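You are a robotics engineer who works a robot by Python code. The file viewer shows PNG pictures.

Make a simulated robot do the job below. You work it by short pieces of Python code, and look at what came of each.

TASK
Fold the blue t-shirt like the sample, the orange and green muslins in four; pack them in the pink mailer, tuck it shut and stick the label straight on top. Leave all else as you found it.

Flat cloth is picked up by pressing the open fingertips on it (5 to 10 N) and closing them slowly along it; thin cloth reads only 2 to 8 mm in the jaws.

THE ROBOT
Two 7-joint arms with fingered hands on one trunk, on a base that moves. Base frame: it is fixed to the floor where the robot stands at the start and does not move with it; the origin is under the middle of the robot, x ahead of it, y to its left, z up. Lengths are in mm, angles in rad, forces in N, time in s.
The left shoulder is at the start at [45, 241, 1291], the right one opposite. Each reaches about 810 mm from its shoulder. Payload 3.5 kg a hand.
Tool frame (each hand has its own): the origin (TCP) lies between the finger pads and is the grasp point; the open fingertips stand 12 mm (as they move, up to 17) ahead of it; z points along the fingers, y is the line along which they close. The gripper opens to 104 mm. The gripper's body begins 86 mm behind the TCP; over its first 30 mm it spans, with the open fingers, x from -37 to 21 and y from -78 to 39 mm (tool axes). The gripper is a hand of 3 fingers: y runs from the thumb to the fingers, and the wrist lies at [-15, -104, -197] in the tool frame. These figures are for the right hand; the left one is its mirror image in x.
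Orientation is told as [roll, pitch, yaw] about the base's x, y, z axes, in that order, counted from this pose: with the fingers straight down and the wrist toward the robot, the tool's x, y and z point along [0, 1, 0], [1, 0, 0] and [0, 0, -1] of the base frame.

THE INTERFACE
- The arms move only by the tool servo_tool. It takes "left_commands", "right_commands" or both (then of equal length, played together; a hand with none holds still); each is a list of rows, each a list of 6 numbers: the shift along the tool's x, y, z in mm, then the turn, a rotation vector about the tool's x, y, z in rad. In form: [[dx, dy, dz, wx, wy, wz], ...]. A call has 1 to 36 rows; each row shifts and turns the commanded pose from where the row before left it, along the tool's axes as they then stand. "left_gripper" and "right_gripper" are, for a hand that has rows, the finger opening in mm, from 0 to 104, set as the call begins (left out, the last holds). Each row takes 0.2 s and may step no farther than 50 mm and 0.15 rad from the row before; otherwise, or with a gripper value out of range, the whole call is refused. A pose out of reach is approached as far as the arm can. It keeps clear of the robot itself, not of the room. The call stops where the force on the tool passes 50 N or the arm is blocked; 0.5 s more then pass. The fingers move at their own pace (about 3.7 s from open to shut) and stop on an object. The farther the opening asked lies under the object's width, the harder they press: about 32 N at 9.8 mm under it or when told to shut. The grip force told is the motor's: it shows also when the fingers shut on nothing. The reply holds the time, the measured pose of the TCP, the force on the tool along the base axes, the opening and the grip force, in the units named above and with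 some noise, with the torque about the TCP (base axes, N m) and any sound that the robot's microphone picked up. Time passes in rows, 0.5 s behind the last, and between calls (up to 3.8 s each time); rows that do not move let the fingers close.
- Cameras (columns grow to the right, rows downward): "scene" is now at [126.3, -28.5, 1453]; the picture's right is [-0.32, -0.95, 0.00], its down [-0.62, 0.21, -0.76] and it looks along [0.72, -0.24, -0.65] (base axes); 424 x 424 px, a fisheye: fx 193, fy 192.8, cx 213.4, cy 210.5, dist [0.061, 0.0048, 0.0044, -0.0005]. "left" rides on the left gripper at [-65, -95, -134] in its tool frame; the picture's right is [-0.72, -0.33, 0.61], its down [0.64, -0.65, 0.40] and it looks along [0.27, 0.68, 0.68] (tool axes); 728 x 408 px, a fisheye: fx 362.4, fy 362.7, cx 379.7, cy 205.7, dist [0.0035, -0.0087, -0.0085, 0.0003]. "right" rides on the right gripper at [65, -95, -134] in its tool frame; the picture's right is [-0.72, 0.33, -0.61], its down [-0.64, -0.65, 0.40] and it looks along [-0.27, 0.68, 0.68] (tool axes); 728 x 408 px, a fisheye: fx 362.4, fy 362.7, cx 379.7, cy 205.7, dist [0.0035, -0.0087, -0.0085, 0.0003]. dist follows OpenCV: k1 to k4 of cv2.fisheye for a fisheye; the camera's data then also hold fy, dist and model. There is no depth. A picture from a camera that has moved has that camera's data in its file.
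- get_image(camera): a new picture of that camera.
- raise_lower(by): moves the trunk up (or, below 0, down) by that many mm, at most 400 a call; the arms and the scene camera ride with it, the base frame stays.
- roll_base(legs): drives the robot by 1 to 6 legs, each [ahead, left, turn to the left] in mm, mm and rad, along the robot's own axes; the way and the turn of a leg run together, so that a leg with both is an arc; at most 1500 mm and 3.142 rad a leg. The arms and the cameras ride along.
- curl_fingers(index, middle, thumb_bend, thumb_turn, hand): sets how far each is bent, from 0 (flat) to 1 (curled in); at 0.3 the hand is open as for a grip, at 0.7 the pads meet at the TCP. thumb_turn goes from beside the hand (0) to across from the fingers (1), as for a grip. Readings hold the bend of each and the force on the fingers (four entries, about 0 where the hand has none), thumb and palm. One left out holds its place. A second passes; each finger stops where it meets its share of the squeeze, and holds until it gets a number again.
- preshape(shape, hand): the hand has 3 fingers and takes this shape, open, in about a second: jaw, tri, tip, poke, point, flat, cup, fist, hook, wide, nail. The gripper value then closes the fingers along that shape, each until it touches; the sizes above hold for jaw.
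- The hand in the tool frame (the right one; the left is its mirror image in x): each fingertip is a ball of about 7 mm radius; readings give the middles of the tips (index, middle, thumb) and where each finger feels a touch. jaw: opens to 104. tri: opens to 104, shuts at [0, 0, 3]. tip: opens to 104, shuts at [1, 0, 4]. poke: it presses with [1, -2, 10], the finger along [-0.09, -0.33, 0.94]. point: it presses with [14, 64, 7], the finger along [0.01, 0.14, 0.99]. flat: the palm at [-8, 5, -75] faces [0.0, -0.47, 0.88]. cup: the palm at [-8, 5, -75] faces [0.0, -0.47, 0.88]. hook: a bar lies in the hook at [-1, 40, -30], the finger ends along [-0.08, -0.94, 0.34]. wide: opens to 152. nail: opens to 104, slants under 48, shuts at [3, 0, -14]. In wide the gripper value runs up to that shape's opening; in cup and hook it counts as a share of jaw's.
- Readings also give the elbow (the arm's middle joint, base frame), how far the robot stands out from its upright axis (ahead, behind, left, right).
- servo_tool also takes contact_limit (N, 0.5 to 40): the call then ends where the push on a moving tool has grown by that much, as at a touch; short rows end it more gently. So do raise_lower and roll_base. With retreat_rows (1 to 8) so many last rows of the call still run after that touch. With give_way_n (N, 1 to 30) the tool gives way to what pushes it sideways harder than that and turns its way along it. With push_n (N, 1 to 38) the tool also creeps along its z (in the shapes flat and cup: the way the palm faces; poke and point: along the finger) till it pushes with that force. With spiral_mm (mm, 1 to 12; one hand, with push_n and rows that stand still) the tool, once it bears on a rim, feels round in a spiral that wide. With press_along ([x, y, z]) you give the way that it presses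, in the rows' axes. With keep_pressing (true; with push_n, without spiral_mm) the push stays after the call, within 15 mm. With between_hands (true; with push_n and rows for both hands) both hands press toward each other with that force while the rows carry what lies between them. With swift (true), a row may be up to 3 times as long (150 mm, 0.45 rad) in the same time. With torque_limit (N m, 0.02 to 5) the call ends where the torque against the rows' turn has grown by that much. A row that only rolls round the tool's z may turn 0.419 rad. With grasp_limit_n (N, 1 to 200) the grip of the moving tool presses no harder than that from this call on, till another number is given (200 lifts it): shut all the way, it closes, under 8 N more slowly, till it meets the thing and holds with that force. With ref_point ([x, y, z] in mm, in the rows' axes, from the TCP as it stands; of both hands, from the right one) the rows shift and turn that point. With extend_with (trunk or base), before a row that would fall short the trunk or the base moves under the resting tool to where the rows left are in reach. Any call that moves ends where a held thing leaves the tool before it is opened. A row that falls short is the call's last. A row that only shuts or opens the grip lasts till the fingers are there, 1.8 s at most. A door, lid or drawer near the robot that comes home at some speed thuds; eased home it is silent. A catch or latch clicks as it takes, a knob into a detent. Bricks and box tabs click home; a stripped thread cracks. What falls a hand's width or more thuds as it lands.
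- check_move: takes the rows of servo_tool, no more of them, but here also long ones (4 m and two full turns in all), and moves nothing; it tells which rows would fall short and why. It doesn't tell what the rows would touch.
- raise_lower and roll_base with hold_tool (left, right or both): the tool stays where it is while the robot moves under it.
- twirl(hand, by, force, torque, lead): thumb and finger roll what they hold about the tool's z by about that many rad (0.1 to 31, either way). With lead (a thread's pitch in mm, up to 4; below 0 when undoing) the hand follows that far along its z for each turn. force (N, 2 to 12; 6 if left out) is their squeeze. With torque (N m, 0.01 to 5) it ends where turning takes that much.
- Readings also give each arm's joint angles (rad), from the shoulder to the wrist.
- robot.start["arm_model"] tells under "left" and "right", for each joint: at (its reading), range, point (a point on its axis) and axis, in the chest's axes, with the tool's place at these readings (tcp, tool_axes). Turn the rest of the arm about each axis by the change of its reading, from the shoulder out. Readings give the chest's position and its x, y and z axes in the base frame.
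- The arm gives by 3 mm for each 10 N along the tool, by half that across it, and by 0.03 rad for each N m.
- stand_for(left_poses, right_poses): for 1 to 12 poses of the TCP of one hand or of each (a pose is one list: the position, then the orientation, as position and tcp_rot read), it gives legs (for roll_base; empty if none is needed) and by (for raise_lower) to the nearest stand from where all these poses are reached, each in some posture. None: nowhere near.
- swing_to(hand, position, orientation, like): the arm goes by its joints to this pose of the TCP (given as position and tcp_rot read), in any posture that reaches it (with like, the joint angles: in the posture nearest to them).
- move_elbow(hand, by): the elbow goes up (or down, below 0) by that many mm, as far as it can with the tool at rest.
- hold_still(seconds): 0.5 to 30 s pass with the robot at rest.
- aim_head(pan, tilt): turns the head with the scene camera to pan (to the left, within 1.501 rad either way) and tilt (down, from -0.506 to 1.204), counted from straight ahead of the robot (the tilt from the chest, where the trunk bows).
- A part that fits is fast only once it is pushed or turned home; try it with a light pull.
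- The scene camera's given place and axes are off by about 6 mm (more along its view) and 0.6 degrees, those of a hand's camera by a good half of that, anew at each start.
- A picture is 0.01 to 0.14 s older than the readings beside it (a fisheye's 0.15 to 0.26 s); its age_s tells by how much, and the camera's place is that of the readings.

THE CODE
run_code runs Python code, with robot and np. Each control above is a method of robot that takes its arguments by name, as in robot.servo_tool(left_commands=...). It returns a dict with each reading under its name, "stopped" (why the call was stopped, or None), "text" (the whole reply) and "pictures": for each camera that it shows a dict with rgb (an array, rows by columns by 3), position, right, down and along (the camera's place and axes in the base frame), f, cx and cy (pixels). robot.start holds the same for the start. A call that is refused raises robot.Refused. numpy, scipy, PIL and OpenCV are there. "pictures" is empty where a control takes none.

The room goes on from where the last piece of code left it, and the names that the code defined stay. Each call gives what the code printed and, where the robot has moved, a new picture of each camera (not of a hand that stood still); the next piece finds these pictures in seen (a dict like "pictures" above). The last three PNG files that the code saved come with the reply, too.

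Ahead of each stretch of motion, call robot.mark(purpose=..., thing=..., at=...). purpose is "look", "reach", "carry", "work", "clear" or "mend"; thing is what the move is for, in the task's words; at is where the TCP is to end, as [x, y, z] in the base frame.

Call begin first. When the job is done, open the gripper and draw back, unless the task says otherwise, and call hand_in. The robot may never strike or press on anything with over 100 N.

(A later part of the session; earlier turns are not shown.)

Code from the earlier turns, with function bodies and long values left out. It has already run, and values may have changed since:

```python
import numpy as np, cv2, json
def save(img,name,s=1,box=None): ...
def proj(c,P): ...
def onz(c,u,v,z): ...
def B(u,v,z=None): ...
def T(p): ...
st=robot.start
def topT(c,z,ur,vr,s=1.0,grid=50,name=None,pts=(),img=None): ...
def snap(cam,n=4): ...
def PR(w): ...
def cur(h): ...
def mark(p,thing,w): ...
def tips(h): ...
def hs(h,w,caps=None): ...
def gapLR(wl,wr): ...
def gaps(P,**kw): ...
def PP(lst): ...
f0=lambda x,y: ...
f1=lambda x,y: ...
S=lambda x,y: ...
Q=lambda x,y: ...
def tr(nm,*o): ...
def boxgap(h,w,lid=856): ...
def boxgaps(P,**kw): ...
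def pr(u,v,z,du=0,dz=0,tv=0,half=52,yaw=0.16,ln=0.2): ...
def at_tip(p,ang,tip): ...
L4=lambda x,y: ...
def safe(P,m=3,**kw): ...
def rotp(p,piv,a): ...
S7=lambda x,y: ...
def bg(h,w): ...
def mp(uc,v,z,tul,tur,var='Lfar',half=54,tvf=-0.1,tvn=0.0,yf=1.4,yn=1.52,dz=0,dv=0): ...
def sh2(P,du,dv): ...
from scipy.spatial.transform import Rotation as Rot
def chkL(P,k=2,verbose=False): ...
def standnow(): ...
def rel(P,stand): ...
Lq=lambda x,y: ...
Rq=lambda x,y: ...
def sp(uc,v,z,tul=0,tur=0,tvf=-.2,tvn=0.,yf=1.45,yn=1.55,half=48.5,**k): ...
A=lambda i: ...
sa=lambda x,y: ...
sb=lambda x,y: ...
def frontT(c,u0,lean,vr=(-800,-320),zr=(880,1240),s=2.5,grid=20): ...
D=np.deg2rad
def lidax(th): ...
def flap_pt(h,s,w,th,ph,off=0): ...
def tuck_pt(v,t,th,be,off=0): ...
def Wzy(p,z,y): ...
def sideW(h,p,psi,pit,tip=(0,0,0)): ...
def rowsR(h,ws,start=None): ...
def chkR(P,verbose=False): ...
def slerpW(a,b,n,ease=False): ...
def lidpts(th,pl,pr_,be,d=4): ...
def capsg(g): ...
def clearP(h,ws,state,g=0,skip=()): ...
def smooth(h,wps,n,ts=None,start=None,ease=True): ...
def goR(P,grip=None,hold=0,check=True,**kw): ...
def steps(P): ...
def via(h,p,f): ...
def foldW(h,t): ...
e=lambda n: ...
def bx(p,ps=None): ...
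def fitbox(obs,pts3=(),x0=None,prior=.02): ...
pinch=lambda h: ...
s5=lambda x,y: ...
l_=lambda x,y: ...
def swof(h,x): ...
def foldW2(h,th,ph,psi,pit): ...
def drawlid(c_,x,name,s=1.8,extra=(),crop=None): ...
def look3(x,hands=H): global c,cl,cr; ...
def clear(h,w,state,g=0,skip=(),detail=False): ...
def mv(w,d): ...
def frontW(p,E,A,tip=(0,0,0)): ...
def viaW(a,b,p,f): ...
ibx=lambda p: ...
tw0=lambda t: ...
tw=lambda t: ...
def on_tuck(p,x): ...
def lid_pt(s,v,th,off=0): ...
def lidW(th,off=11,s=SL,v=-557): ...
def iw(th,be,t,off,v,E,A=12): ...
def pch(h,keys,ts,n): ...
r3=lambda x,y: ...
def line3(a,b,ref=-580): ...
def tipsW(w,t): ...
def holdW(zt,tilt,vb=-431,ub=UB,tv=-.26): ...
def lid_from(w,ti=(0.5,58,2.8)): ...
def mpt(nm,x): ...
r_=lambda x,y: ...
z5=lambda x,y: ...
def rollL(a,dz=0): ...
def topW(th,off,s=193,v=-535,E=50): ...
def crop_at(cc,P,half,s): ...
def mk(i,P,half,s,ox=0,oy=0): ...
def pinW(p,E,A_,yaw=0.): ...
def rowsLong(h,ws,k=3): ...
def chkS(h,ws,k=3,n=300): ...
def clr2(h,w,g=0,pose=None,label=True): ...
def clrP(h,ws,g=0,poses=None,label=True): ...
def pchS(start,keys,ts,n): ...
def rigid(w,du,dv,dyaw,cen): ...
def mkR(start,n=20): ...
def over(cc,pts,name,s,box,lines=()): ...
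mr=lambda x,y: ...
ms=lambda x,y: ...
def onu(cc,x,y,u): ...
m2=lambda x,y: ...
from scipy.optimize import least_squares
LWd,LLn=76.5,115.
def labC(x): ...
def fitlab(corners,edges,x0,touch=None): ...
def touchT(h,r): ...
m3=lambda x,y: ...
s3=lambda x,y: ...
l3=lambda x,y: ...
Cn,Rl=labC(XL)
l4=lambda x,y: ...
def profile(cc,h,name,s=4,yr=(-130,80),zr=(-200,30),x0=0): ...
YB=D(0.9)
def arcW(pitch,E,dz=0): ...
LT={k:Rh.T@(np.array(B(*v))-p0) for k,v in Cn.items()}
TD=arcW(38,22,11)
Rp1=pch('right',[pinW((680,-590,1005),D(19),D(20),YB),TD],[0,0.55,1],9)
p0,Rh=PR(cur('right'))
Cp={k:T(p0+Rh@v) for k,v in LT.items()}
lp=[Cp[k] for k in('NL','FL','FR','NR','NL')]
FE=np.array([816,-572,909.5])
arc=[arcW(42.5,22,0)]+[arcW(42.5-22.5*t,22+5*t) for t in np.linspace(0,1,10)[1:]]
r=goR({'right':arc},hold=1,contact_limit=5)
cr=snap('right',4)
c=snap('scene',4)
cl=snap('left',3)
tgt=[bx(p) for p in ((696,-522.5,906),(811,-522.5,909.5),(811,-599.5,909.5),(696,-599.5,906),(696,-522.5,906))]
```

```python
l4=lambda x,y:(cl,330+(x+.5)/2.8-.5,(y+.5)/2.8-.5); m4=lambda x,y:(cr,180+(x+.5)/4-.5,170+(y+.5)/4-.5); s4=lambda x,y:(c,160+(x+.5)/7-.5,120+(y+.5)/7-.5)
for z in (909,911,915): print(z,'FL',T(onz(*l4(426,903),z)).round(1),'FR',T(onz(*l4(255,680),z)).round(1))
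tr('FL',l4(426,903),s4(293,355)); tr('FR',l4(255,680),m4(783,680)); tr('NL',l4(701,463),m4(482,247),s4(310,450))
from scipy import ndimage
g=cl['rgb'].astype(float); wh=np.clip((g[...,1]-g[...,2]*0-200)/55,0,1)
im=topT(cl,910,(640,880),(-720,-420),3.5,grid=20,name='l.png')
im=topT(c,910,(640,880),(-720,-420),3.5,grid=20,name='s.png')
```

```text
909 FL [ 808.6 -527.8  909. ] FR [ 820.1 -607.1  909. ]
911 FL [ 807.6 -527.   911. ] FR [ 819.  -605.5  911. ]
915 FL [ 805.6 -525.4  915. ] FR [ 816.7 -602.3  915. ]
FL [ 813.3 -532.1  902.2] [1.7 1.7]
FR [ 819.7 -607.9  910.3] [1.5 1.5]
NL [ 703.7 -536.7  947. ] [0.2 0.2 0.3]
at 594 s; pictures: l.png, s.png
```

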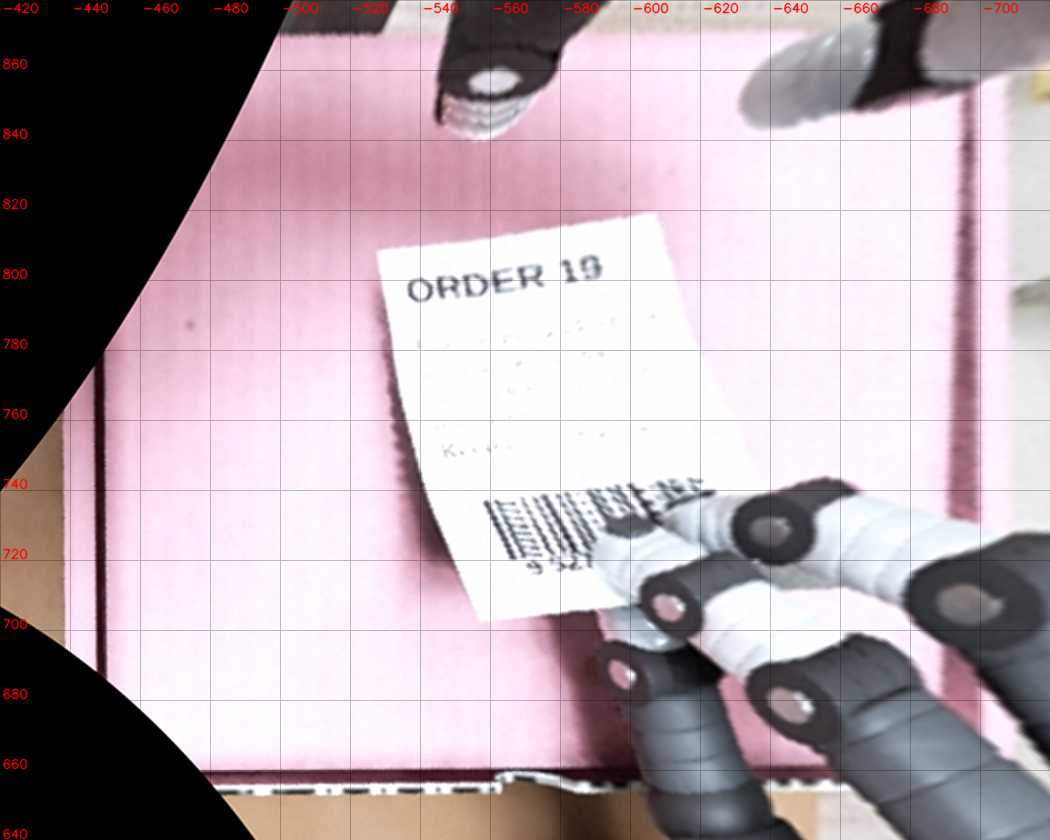

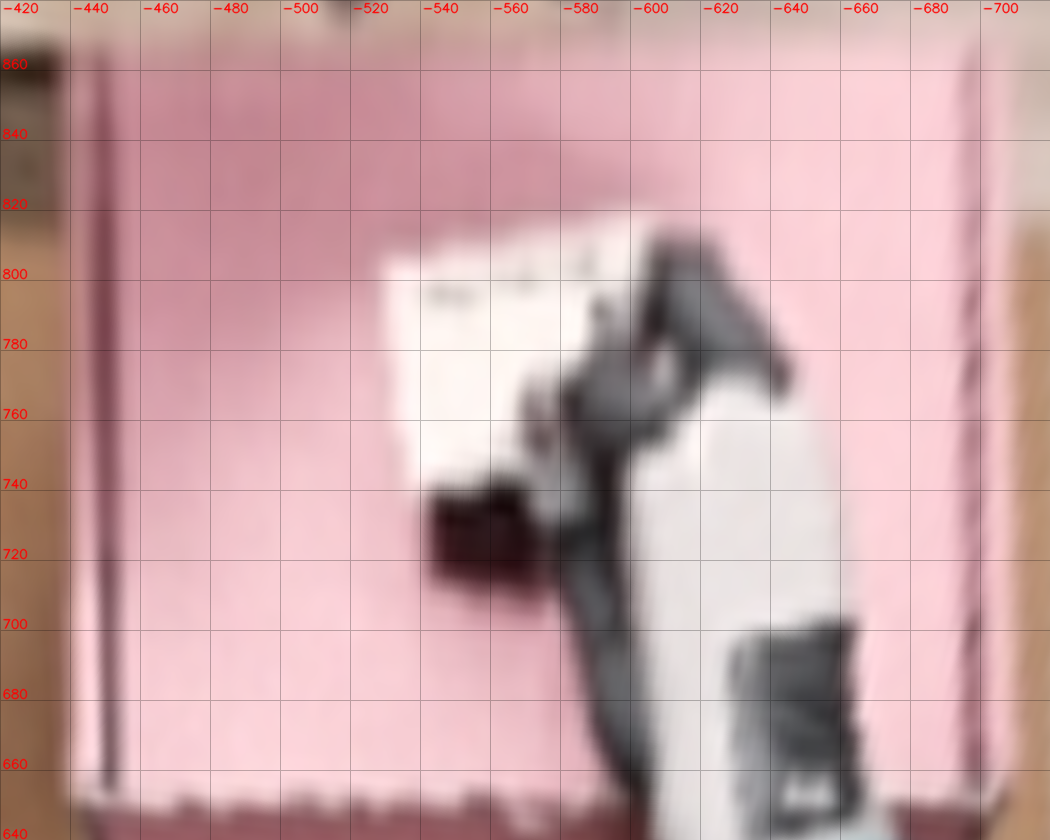

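```python
wr=cur('right')
Rp=[rigid(wr,1.0*t,0,D(-7.3)*t,(776,-571)) for t in (0.15,0.5,0.85,1)]
print(chkR({'right':Rp}),clrP('right',Rp,0,label=False))
mark('carry','label',Rp[-1])
r=goR({'right':Rp},hold=1,contact_limit=4)
print(tips('right'),r.get('right_touch'),r['right_finger forces'])
cr=snap('right',4); c=snap('scene',4); cl=snap('left',3)
im=topT(cl,910,(640,880),(-720,-420),3.5,grid=20,name='l.png')
over(cr,[],'r.png',4,(180,170,460,408))
```

```text
ok {'box': -1, 'printer': 7, 'table': 81, 'shirt': 65, 'sign': 249}
  l [ 799.7 -548.4  983.6] ang[-1.57 -0.21 -0.  ] F[-1.   0.5 -0.6] gap 38.8 gf 0.1 ff [0.0, 0.1, 0.0]
  r [ 713.9 -567.5  946.5] ang[-0.05 -1.11  0.25] F[ 2.3 -1.8 -0.6] gap 0.0 gf 10.5 ff [5.7, 2.3, 7.9]
[[ 718.4 -561.1  951.5]
 [ 723.6 -577.8  950.3]
 [ 714.8 -566.9  941.2]] [[6.6, 1.5, 3.9], [-11.1, 1.8, 3.2], [0.5, 0.5, 2.8]] [5.7, 2.3, 0.0, 0.0, 7.9, 0.1]
at 595 s; pictures: scene, right, l.png, r.png
```

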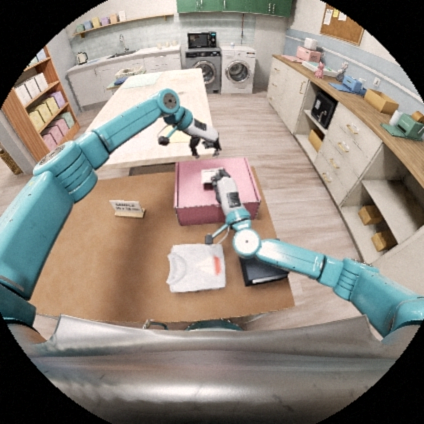

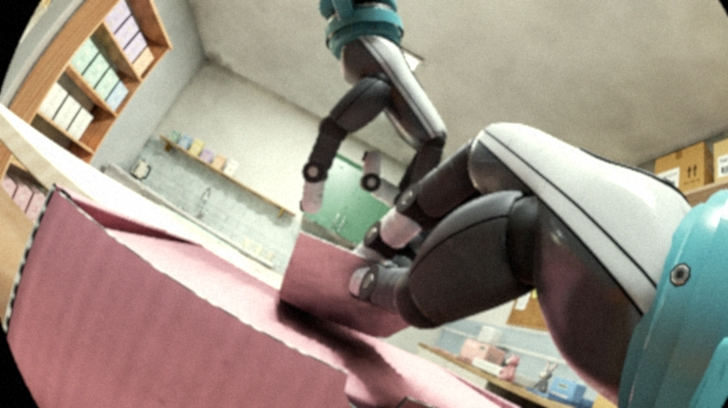

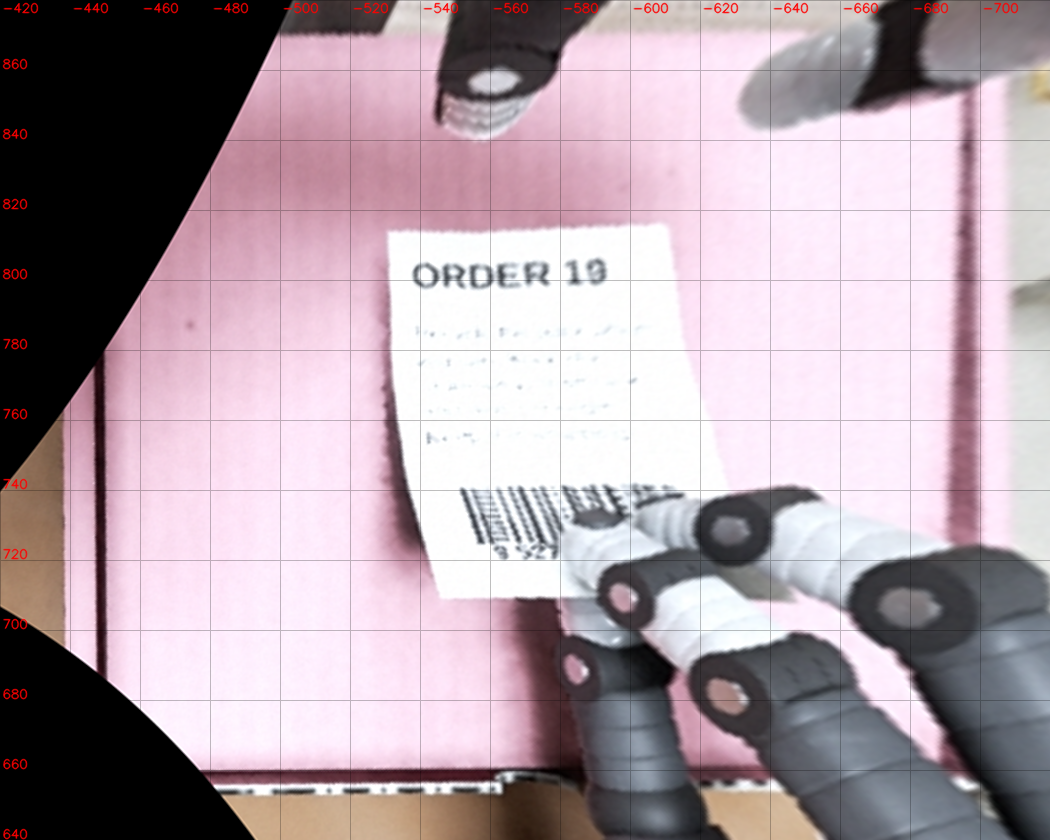

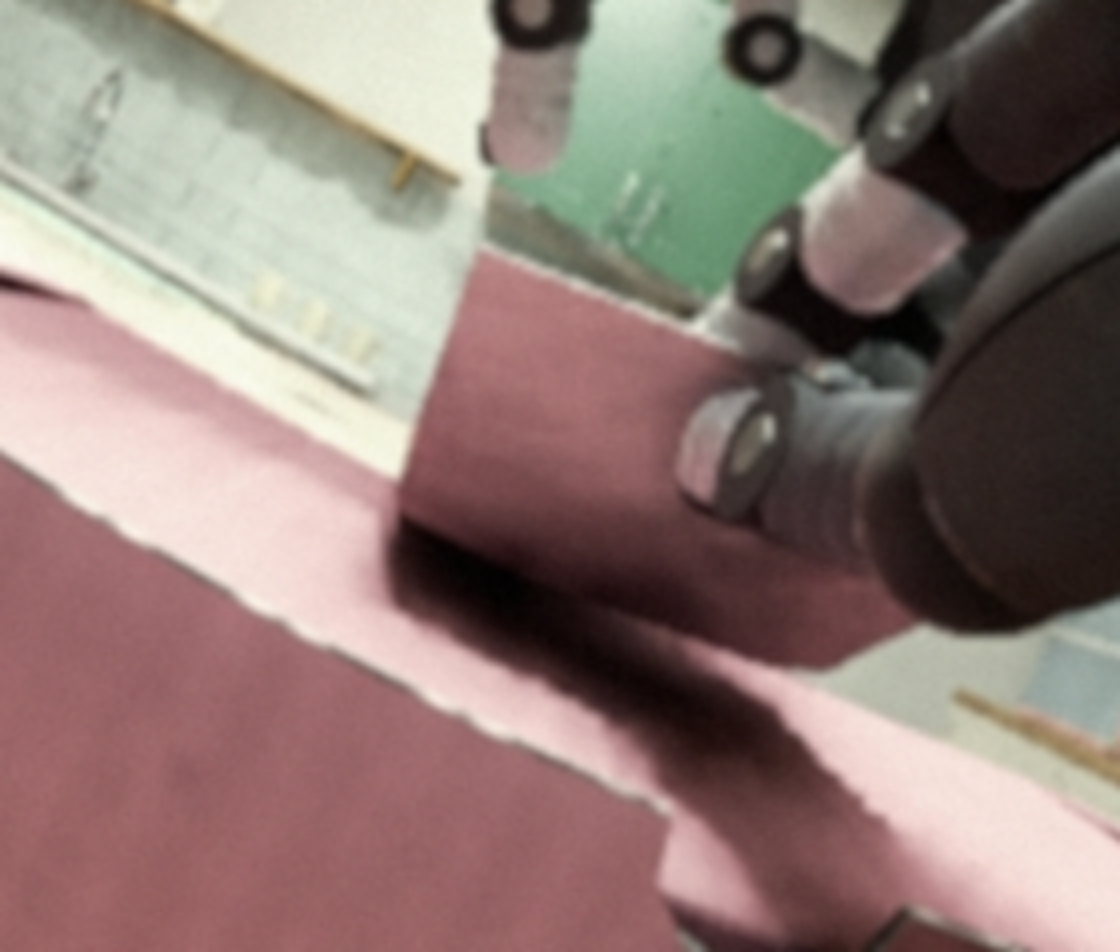

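```python
LP=np.array([803,-571,915,-1.571+YB,-0.21,-0.015])
wl=cur('left')
L_a=np.r_[803,-571,930,LP[3:]]
Lp=pch('left',[np.r_[802.5,-567,952,LP[3:]],L_a],[0,0.6,1],5)
print(chkR({'left':Lp+[LP]}),[int(gapLR(w,cur('right'))) for w in Lp+[LP]],[tipsW(LP,t).round(1) for t in st['left_fingertips'][::2]])
mark('work','label',LP)
r=goR({'left':Lp})
r=goR({'left':slerpW(cur('left'),LP,6)},hold=1,contact_limit=7)
print(tips('left'))
cr=snap('right',3); cl=snap('left',3)
im=topT(cl,910,(640,880),(-720,-420),3.5,grid=20,name='l.png')
over(cr,[],'r.png',4,(180,170,460,408))
```

```text
ok [62, 61, 56, 52, 49, 49] [array([ 803.7, -598.5,  910.9]), array([ 803.3, -543.4,  911.1])]
  l [ 803.4 -570.3  930.2] ang[-1.56 -0.21 -0.01] F[0.  0.9 0.3] gap 38.8 gf 0.0 ff [0.0, 0.1, 0.0]
  r [ 713.8 -567.3  946.8] ang[-0.05 -1.11  0.25] F[ 1.9 -1.6 -0.7] gap 0.0 gf 10.4 ff [5.8, 2.3, 7.9]
STOPPED: stopped in row 6 (left hand): the force on the tool changed by as much as was asked; the commanded pose now lies on the row's line, as far along as the tool got
  l [ 802.1 -571.6  922. ] ang[-1.56 -0.21 -0.01] F[-0.5  0.6  0. ] gap 38.8 gf 0.1 ff [0.0, 0.0, 0.9]
  r [ 714.1 -567.2  946.6] ang[-0.05 -1.11  0.25] F[ 2.5 -1.6 -0.7] gap 0.0 gf 10.1 ff [5.7, 2.0, 7.6]
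[[ 802.7 -599.1  917.8]
 [ 800.7 -567.4  969.7]
 [ 802.5 -543.9  918.2]]
at 598 s; pictures: scene, left, l.png, r.png
```

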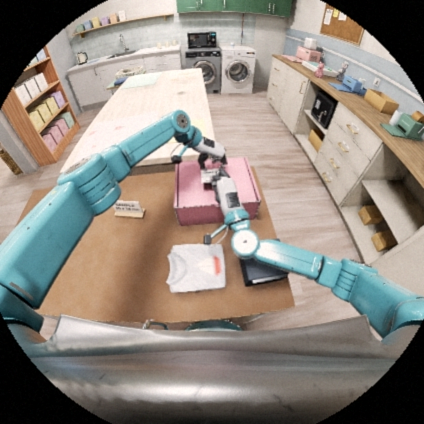

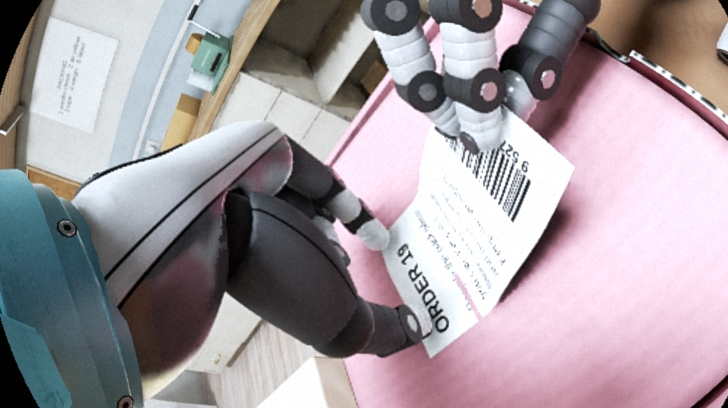

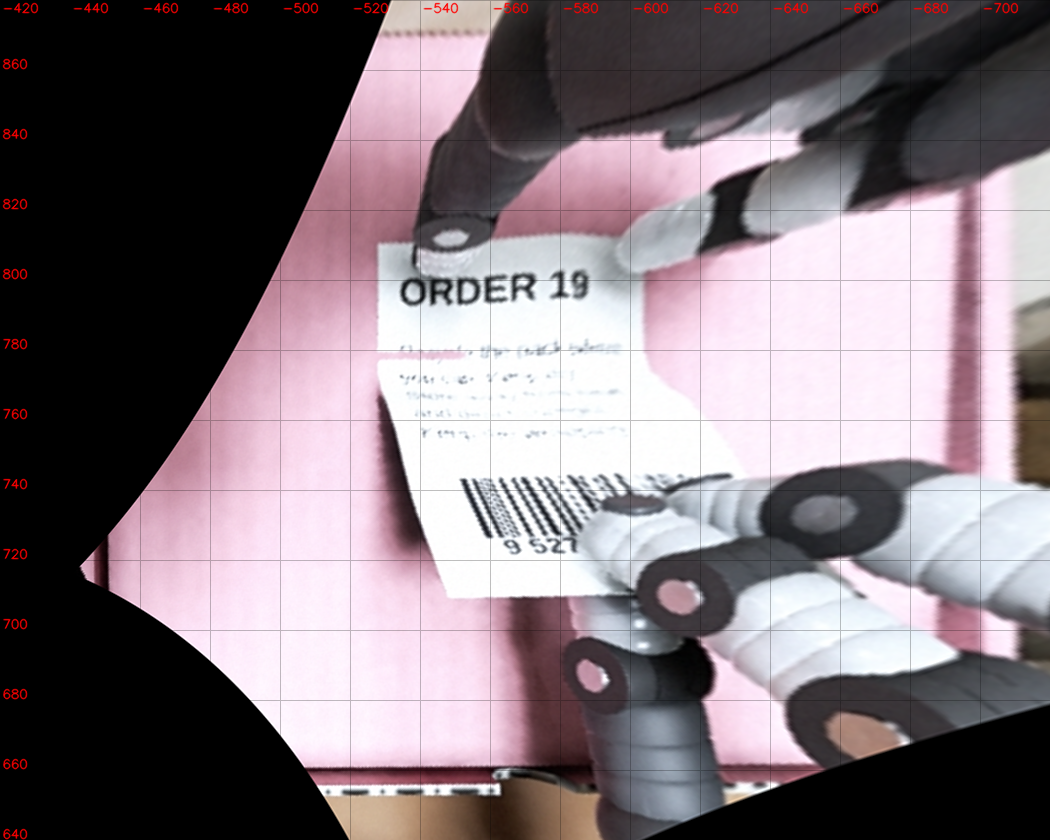

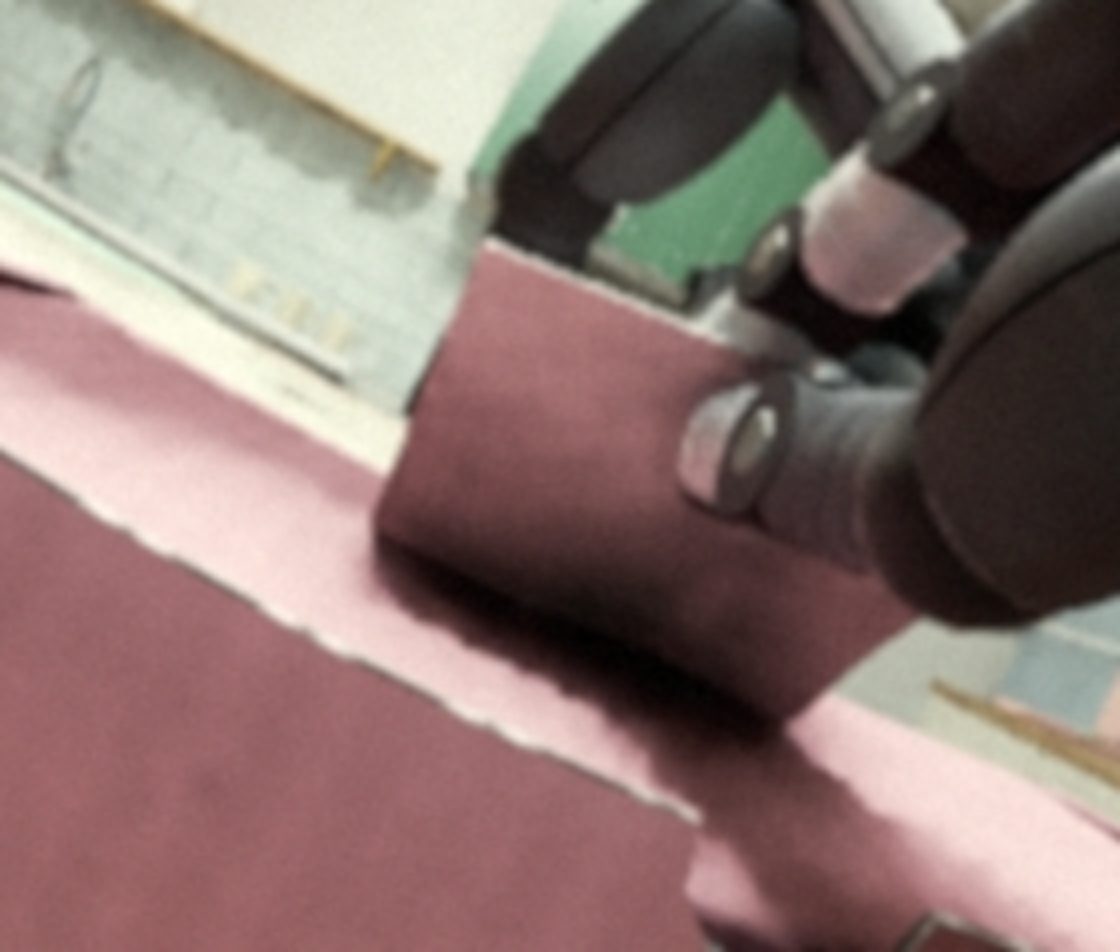

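```python
wr=cur('right')
RB=pinW((540,-690,1010),D(24),D(18),0)
Rp=[mv(wr,(0,0,1))]+pchS(mv(wr,(0,0,1)),[mv(wr,(-10,-1,5)),mv(wr,(-48,-8,12)),RB],[0,0.2,0.45,1],13)
print(chkR({'right':Rp}),clrP('right',Rp,24,label=False),[int(clr2('right',w,24)['printer']) for w in Rp])
if chkR({'right':Rp})=='ok':
    mark('clear','label',RB)
    r=goR({'right':Rp},grip={'right':26})
    cl=snap('left',3); c=snap('scene',3); cr=snap('right',2)
    im=topT(cl,910,(640,880),(-720,-420),3.5,grid=20,name='l.png'); over(c,[],'s.png',7,(160,120,310,280))
```

```text
ok {'box': -8, 'printer': 7, 'table': 81, 'shirt': 65, 'sign': 248} [7, 9, 10, 12, 14, 16, 19, 23, 27, 33, 43, 56, 72, 90]
  l [ 802.2 -571.5  921.5] ang[-1.56 -0.21 -0.01] F[-1.3  0.2  0.7] gap 38.8 gf 0.1 ff [0.0, 0.1, 1.3]
  r [ 537.1 -691.1 1011.1] ang[-0.   -1.15  0.32] F[ 2.3 -1.2 -1.2] gap 27.7 gf 0.0 ff [0.1, 0.0, 0.9]
at 602 s; pictures: scene, right, l.png, s.png
```

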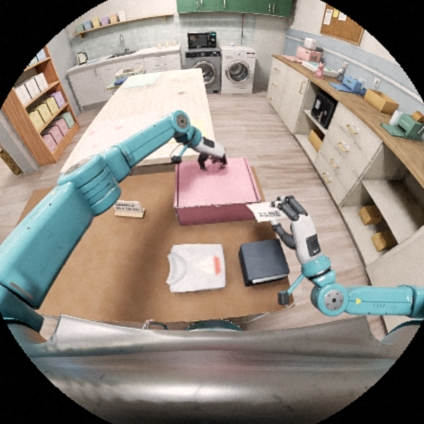

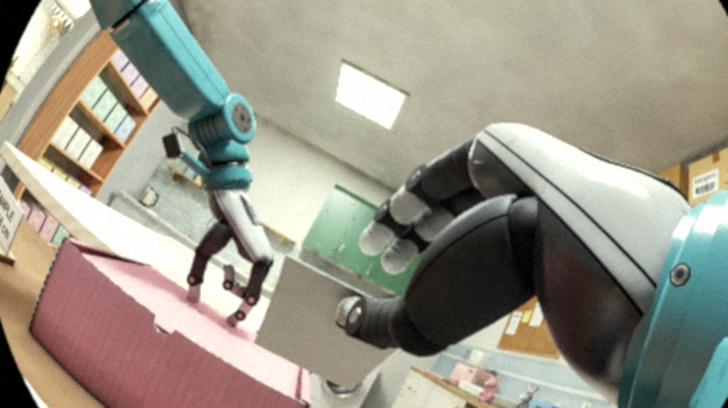

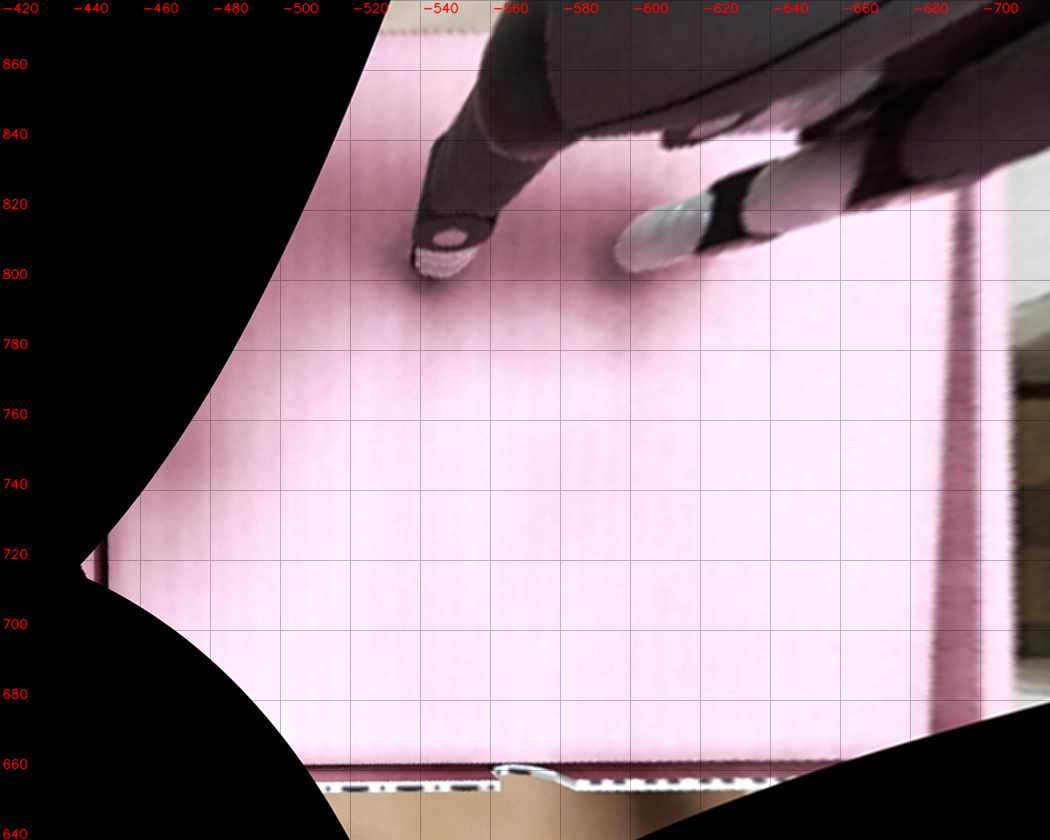

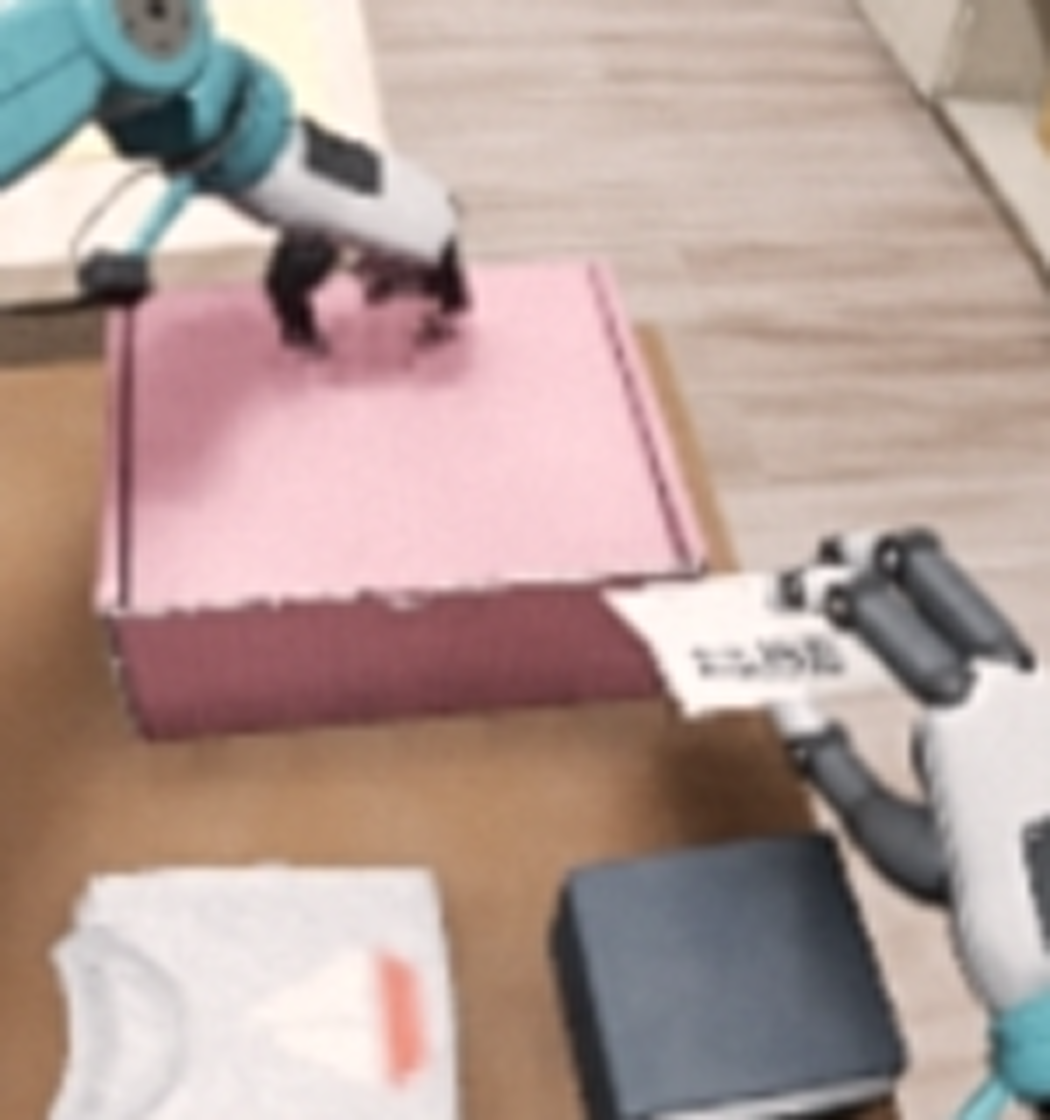

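```python
cr=snap('right',6); c=snap('scene',6)
save((255*(cr['rgb']/255.)**0.8).astype(np.uint8),'r.png',6,box=(235,230,425,408)); save(c['rgb'],'s.png',12,box=(235,180,315,250))
print(r.get('right_touch'),r['right_fingertips'],r['right_bend'],tips('right'))
```

```text
[None, None, [-0.3, -15.1, 1.9]] [[5.9, 19.3, 3.9], [-10.9, 19.6, 4.1], [-0.1, -21.9, 2.8]] [0.6, 0.6, 0.59, 1.0] [[ 546.8 -684.3 1027.9]
 [ 551.8 -700.2 1026. ]
 [ 530.6 -690.2  990. ]]
at 602 s; pictures: r.png, s.png
```

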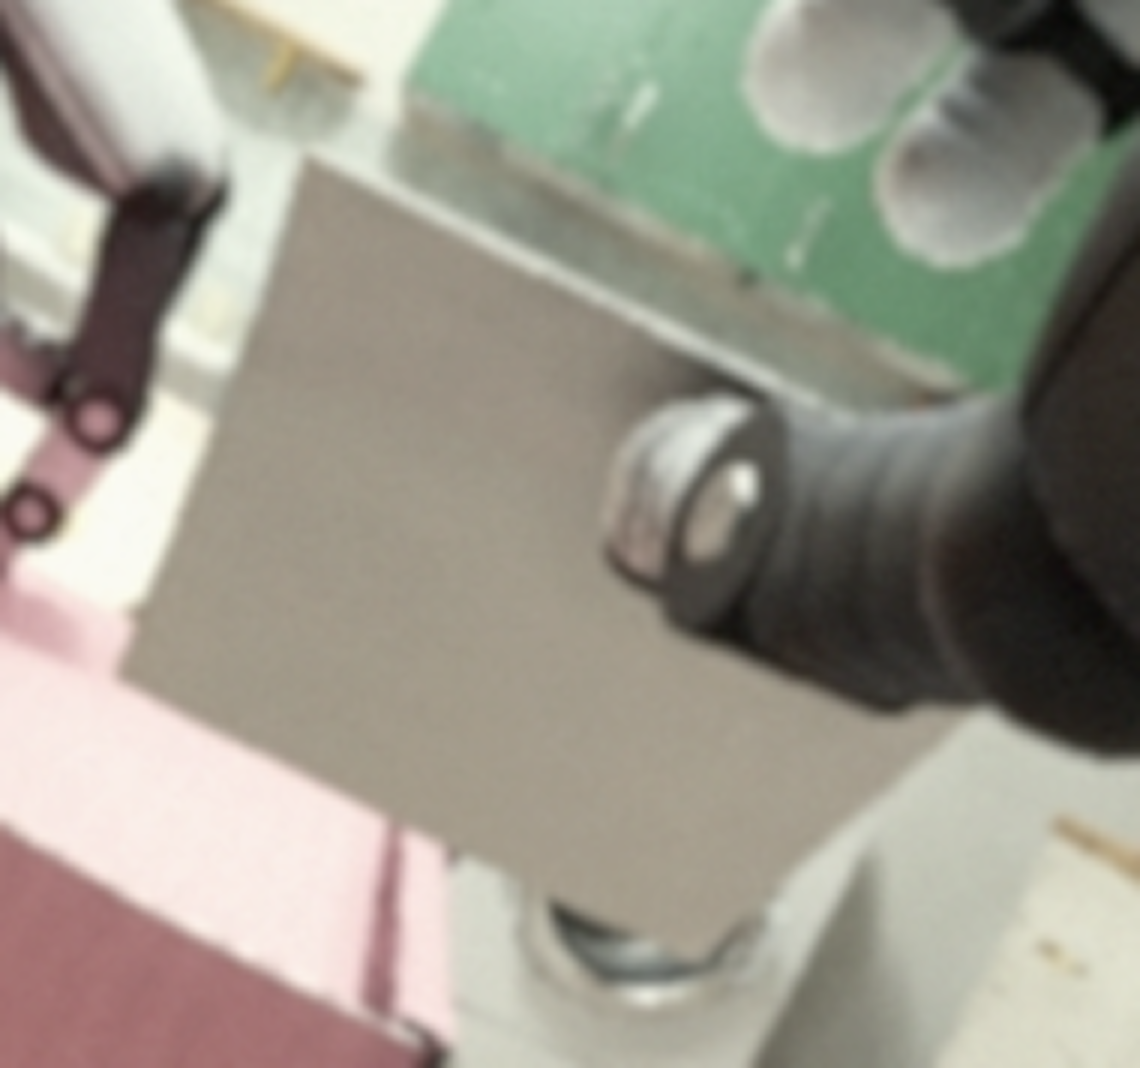

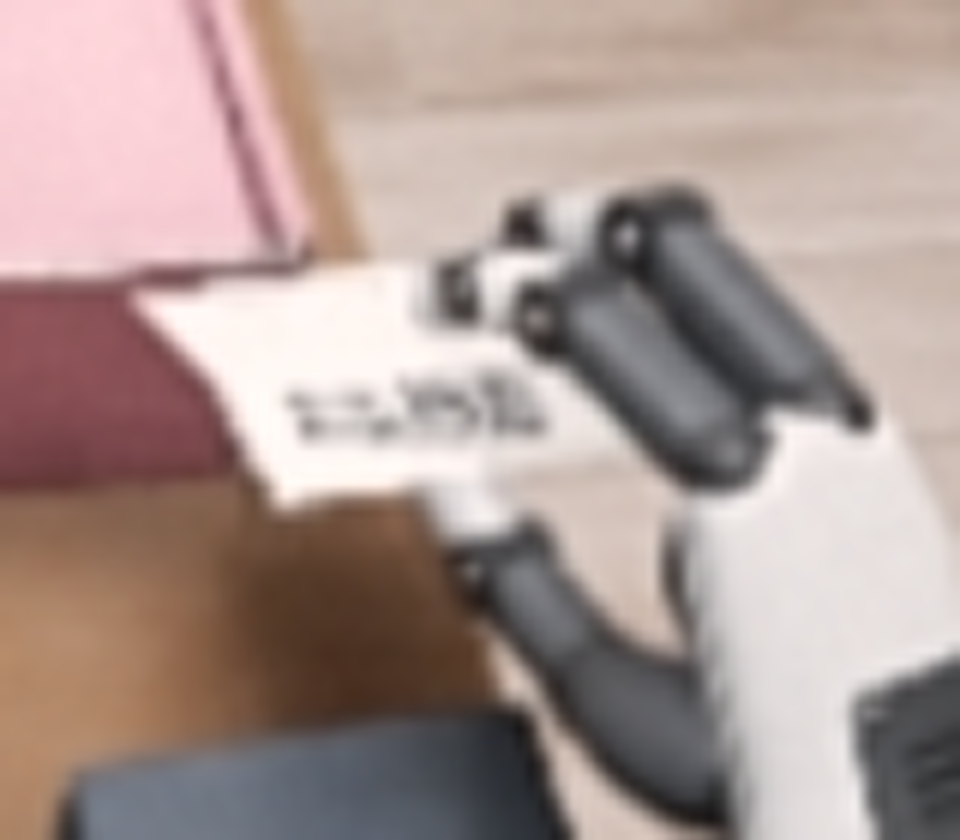

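```python
LWd=77.
def lab3(x):
    Rm=Rot.from_euler('ZYX',x[3:6]).as_matrix(); p=np.array(x[:3]); o={}
    for i in range(4):
        o['L%d'%i]=p+Rm@[0,LWd/2,0]; o['R%d'%i]=p-Rm@[0,LWd/2,0]
        if i==0: R_0=Rm
        if i<3:
            p=p+Rm@[LLn/3,0,0]
            if i<2: Rm=Rm@Rot.from_euler('y',x[6+i]).as_matrix()
    return o,R_0
def fit3(corners,edges,x0,touch=None):
    def res(x):
        Cn,Rm=lab3(x); o=[]
        for k,(cc,px,py) in corners: o+=list(proj(cc,np.array(B(*Cn[k])))-[px,py])
        for ks,(cc,px,py) in edges:
            P=np.vstack([[Cn[a]+(Cn[b]-Cn[a])*t for t in np.linspace(0,1,20,endpoint=False)] for a,b in zip(ks,ks[1:])]+[Cn[ks[-1]]])
            q=proj(cc,np.array([B(*p) for p in P])); d=np.diff(q,axis=0); i=np.argmin(np.linalg.norm(q[:-1]+d/2-[px,py],axis=1))
            n_=np.array([-d[i,1],d[i,0]])/np.linalg.norm(d[i]); o.append(n_@(q[i]-[px,py]))
        if touch is not None: o.append((touch-x[:3])@Rm[:,2])
        o+=[x[6]*2,x[7]*2]
        return np.array(o)
    s=least_squares(res,x0,x_scale=[1,1,1]+[.01]*5); print('fit',s.x[:3].round(1),np.degrees(s.x[3:]).round(1),'res',s.fun.round(1)); return s.x
m6=lambda x,y:(cr,235+(x+.5)/6-.5,230+(y+.5)/6-.5); s6=lambda x,y:(c,235+(x+.5)/12-.5,180+(y+.5)/12-.5)
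LE=('L0','L1','L2','L3'); RE=('R0','R1','R2','R3')
p0,Rh=PR(cur('right')); TT=np.array([-0.3,-15.1,1.9]); tch=T(p0+Rh@TT)
X3=fit3([('L0',m6(308,160)),('L3',m6(115,678)),('R3',m6(700,962)),('L0',s6(278,507)),('L3',s6(130,292))],
 [(('L0','R0'),m6(560,283)),(('L0','R0'),m6(780,393)),(LE,m6(232,385)),(LE,m6(155,580)),(RE,m6(965,718)),(RE,m6(880,790)),(RE,m6(800,862)),(LE,s6(215,378)),(('L0','R0'),s6(560,462)),(('L3','R3'),s6(400,262))],[525,-690,999,0,.4,0,.1,.1],tch)
Cn,_=lab3(X3); print({k:v.round(1).tolist() for k,v in Cn.items()}, tch.round(1))
LT={k:Rh.T@(np.array(B(*v))-p0) for k,v in Cn.items()}
```

```text
fit [ 527.  -690.6  997.4] [ 1.5 19.3 -1.5 15.   5.7] res [ 0.4 -0.9 -0.2  0.6  0.1 -0.6 -0.  -0.7  0.3  0.   0.3  0.3 -0.1  0.   0.1  0.  -0.1  0.1 -0.2 -0.1  1.1  0.5  0.2]
{'L0': [525.7, -652.2, 996.5], 'R0': [528.3, -729.1, 998.4], 'L1': [561.8, -651.2, 983.8], 'R1': [564.5, -728.2, 985.7], 'L2': [593.5, -650.7, 962.2], 'R2': [596.1, -727.6, 964.1], 'L3': [622.9, -650.3, 937.5], 'R3': [625.5, -727.2, 939.5]} [ 532.6 -690.7  996.6]
at 602 s; pictures: none, as the robot has not moved
```

```python
def thW(p,E,yaw):
    w=pinW((0,0,0),D(E),D(18),yaw); return at_tip(p,tuple(w[3:]),TT)
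Y2=D(-1.0)
V0=-572.5
k1=thW((660,-610,990),24,Y2/2); k2=thW((727,V0-1,969),24,Y2)
arc=[thW((819-rad*np.cos(D(a)),V0-1.5,909.5+rad*np.sin(D(a))),E_,Y2) for a,rad,E_ in zip(np.linspace(32.5,11,8)[1:],np.linspace(108.3,108.0,8)[1:],np.linspace(24,28,8)[1:])]
Rp=pch('right',[k1,k2],[0,0.55,1],11)
wl=cur('left'); LU=np.r_[808,-572,956,LP[3:]]
Lp=slerpW(wl,LU,5,True); Lp+=[LU]*6
print(chkR({'right':Rp+arc}),clrP('right',Rp,27,label=False),clrP('right',arc,27,label=False),[int(gapLR(LU,w)) for w in Rp[6:]+arc])
for w in Rp[3::2]+[Rp[-1]]: print({k:tipsW(w,LT[k]).round(0).tolist() for k in('L3','R3')})
print(tipsW(arc[-1],TT),tipsW(arc[-1],(-15,-104,-197)))
```

```text
ok {'box': 24, 'printer': 33, 'table': 107, 'shirt': 97, 'sign': 265} {'box': -11, 'printer': 9, 'table': 82, 'shirt': 76, 'sign': 257} [79, 66, 56, 49, 40, 42, 45, 48, 51, 53, 56, 59]
{'L3': [714.0, -593.0, 935.0], 'R3': [716.0, -670.0, 937.0]}
{'L3': [750.0, -571.0, 931.0], 'R3': [752.0, -648.0, 934.0]}
{'L3': [781.0, -554.0, 925.0], 'R3': [783.0, -631.0, 928.0]}
{'L3': [807.0, -540.0, 916.0], 'R3': [809.0, -617.0, 918.0]}
{'L3': [818.0, -535.0, 910.0], 'R3': [819.0, -612.0, 912.0]}
[ 712.9843 -574.      930.1074] [ 506.9507 -645.8592  938.2884]
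at 602 s; pictures: scene
```

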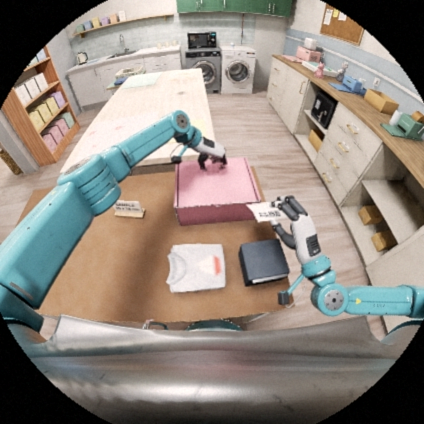

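```python
k2=thW((727,V0-1,973),24,Y2)
Rp=pch('right',[k1,k2],[0,0.55,1],11)
arc=[thW((819-108.2*np.cos(D(a)),V0-1.5,910.5+108.2*np.sin(D(a))),E_,Y2) for a,E_ in zip(np.linspace(32,11,8),np.linspace(24,28,8))]
mark('mend','label',arc[-1])
r=goR({'right':Rp,'left':Lp})
r=goR({'right':arc},hold=1,contact_limit=5)
print(r.get('right_touch'),r['right_finger forces'])
cr=snap('right',3); c=snap('scene',3); cl=snap('left',3)
im=topT(cl,911,(640,880),(-720,-420),3.5,grid=20,name='l.png')
over(cr,[],'r.png',4,(180,170,460,408)); over(c,[],'s.png',7,(160,120,310,280))
```

```text
l [ 808.6 -571.4  955.8] ang[-1.56 -0.21 -0.01] F[-0.9  0.9 -0.9] gap 38.4 gf 0.0 ff [0.0, 0.0, 0.1]
  r [ 732.4 -574.2  988. ] ang[-0.   -1.15  0.29] F[ 1.8 -1.6 -0.8] gap 25.1 gf 0.1 ff [0.0, 0.0, 0.9]
  l [ 808.8 -571.2  955.7] ang[-1.56 -0.21 -0.01] F[-1.1  0.8 -0.9] gap 38.4 gf 0.0 ff [0.1, 0.1, 0.0]
  r [ 718.4 -574.9  944.6] ang[-0.01 -1.09  0.3 ] F[ 2.1 -1.5 -0.2] gap 27.7 gf 0.1 ff [0.0, 0.1, 0.8]
[None, None, [0.1, -15.0, 1.9]] [0.0, 0.1, 0.0, 0.0, 0.8, 0.0]
at 607 s; pictures: scene, right, left, l.png, r.png, s.png
```

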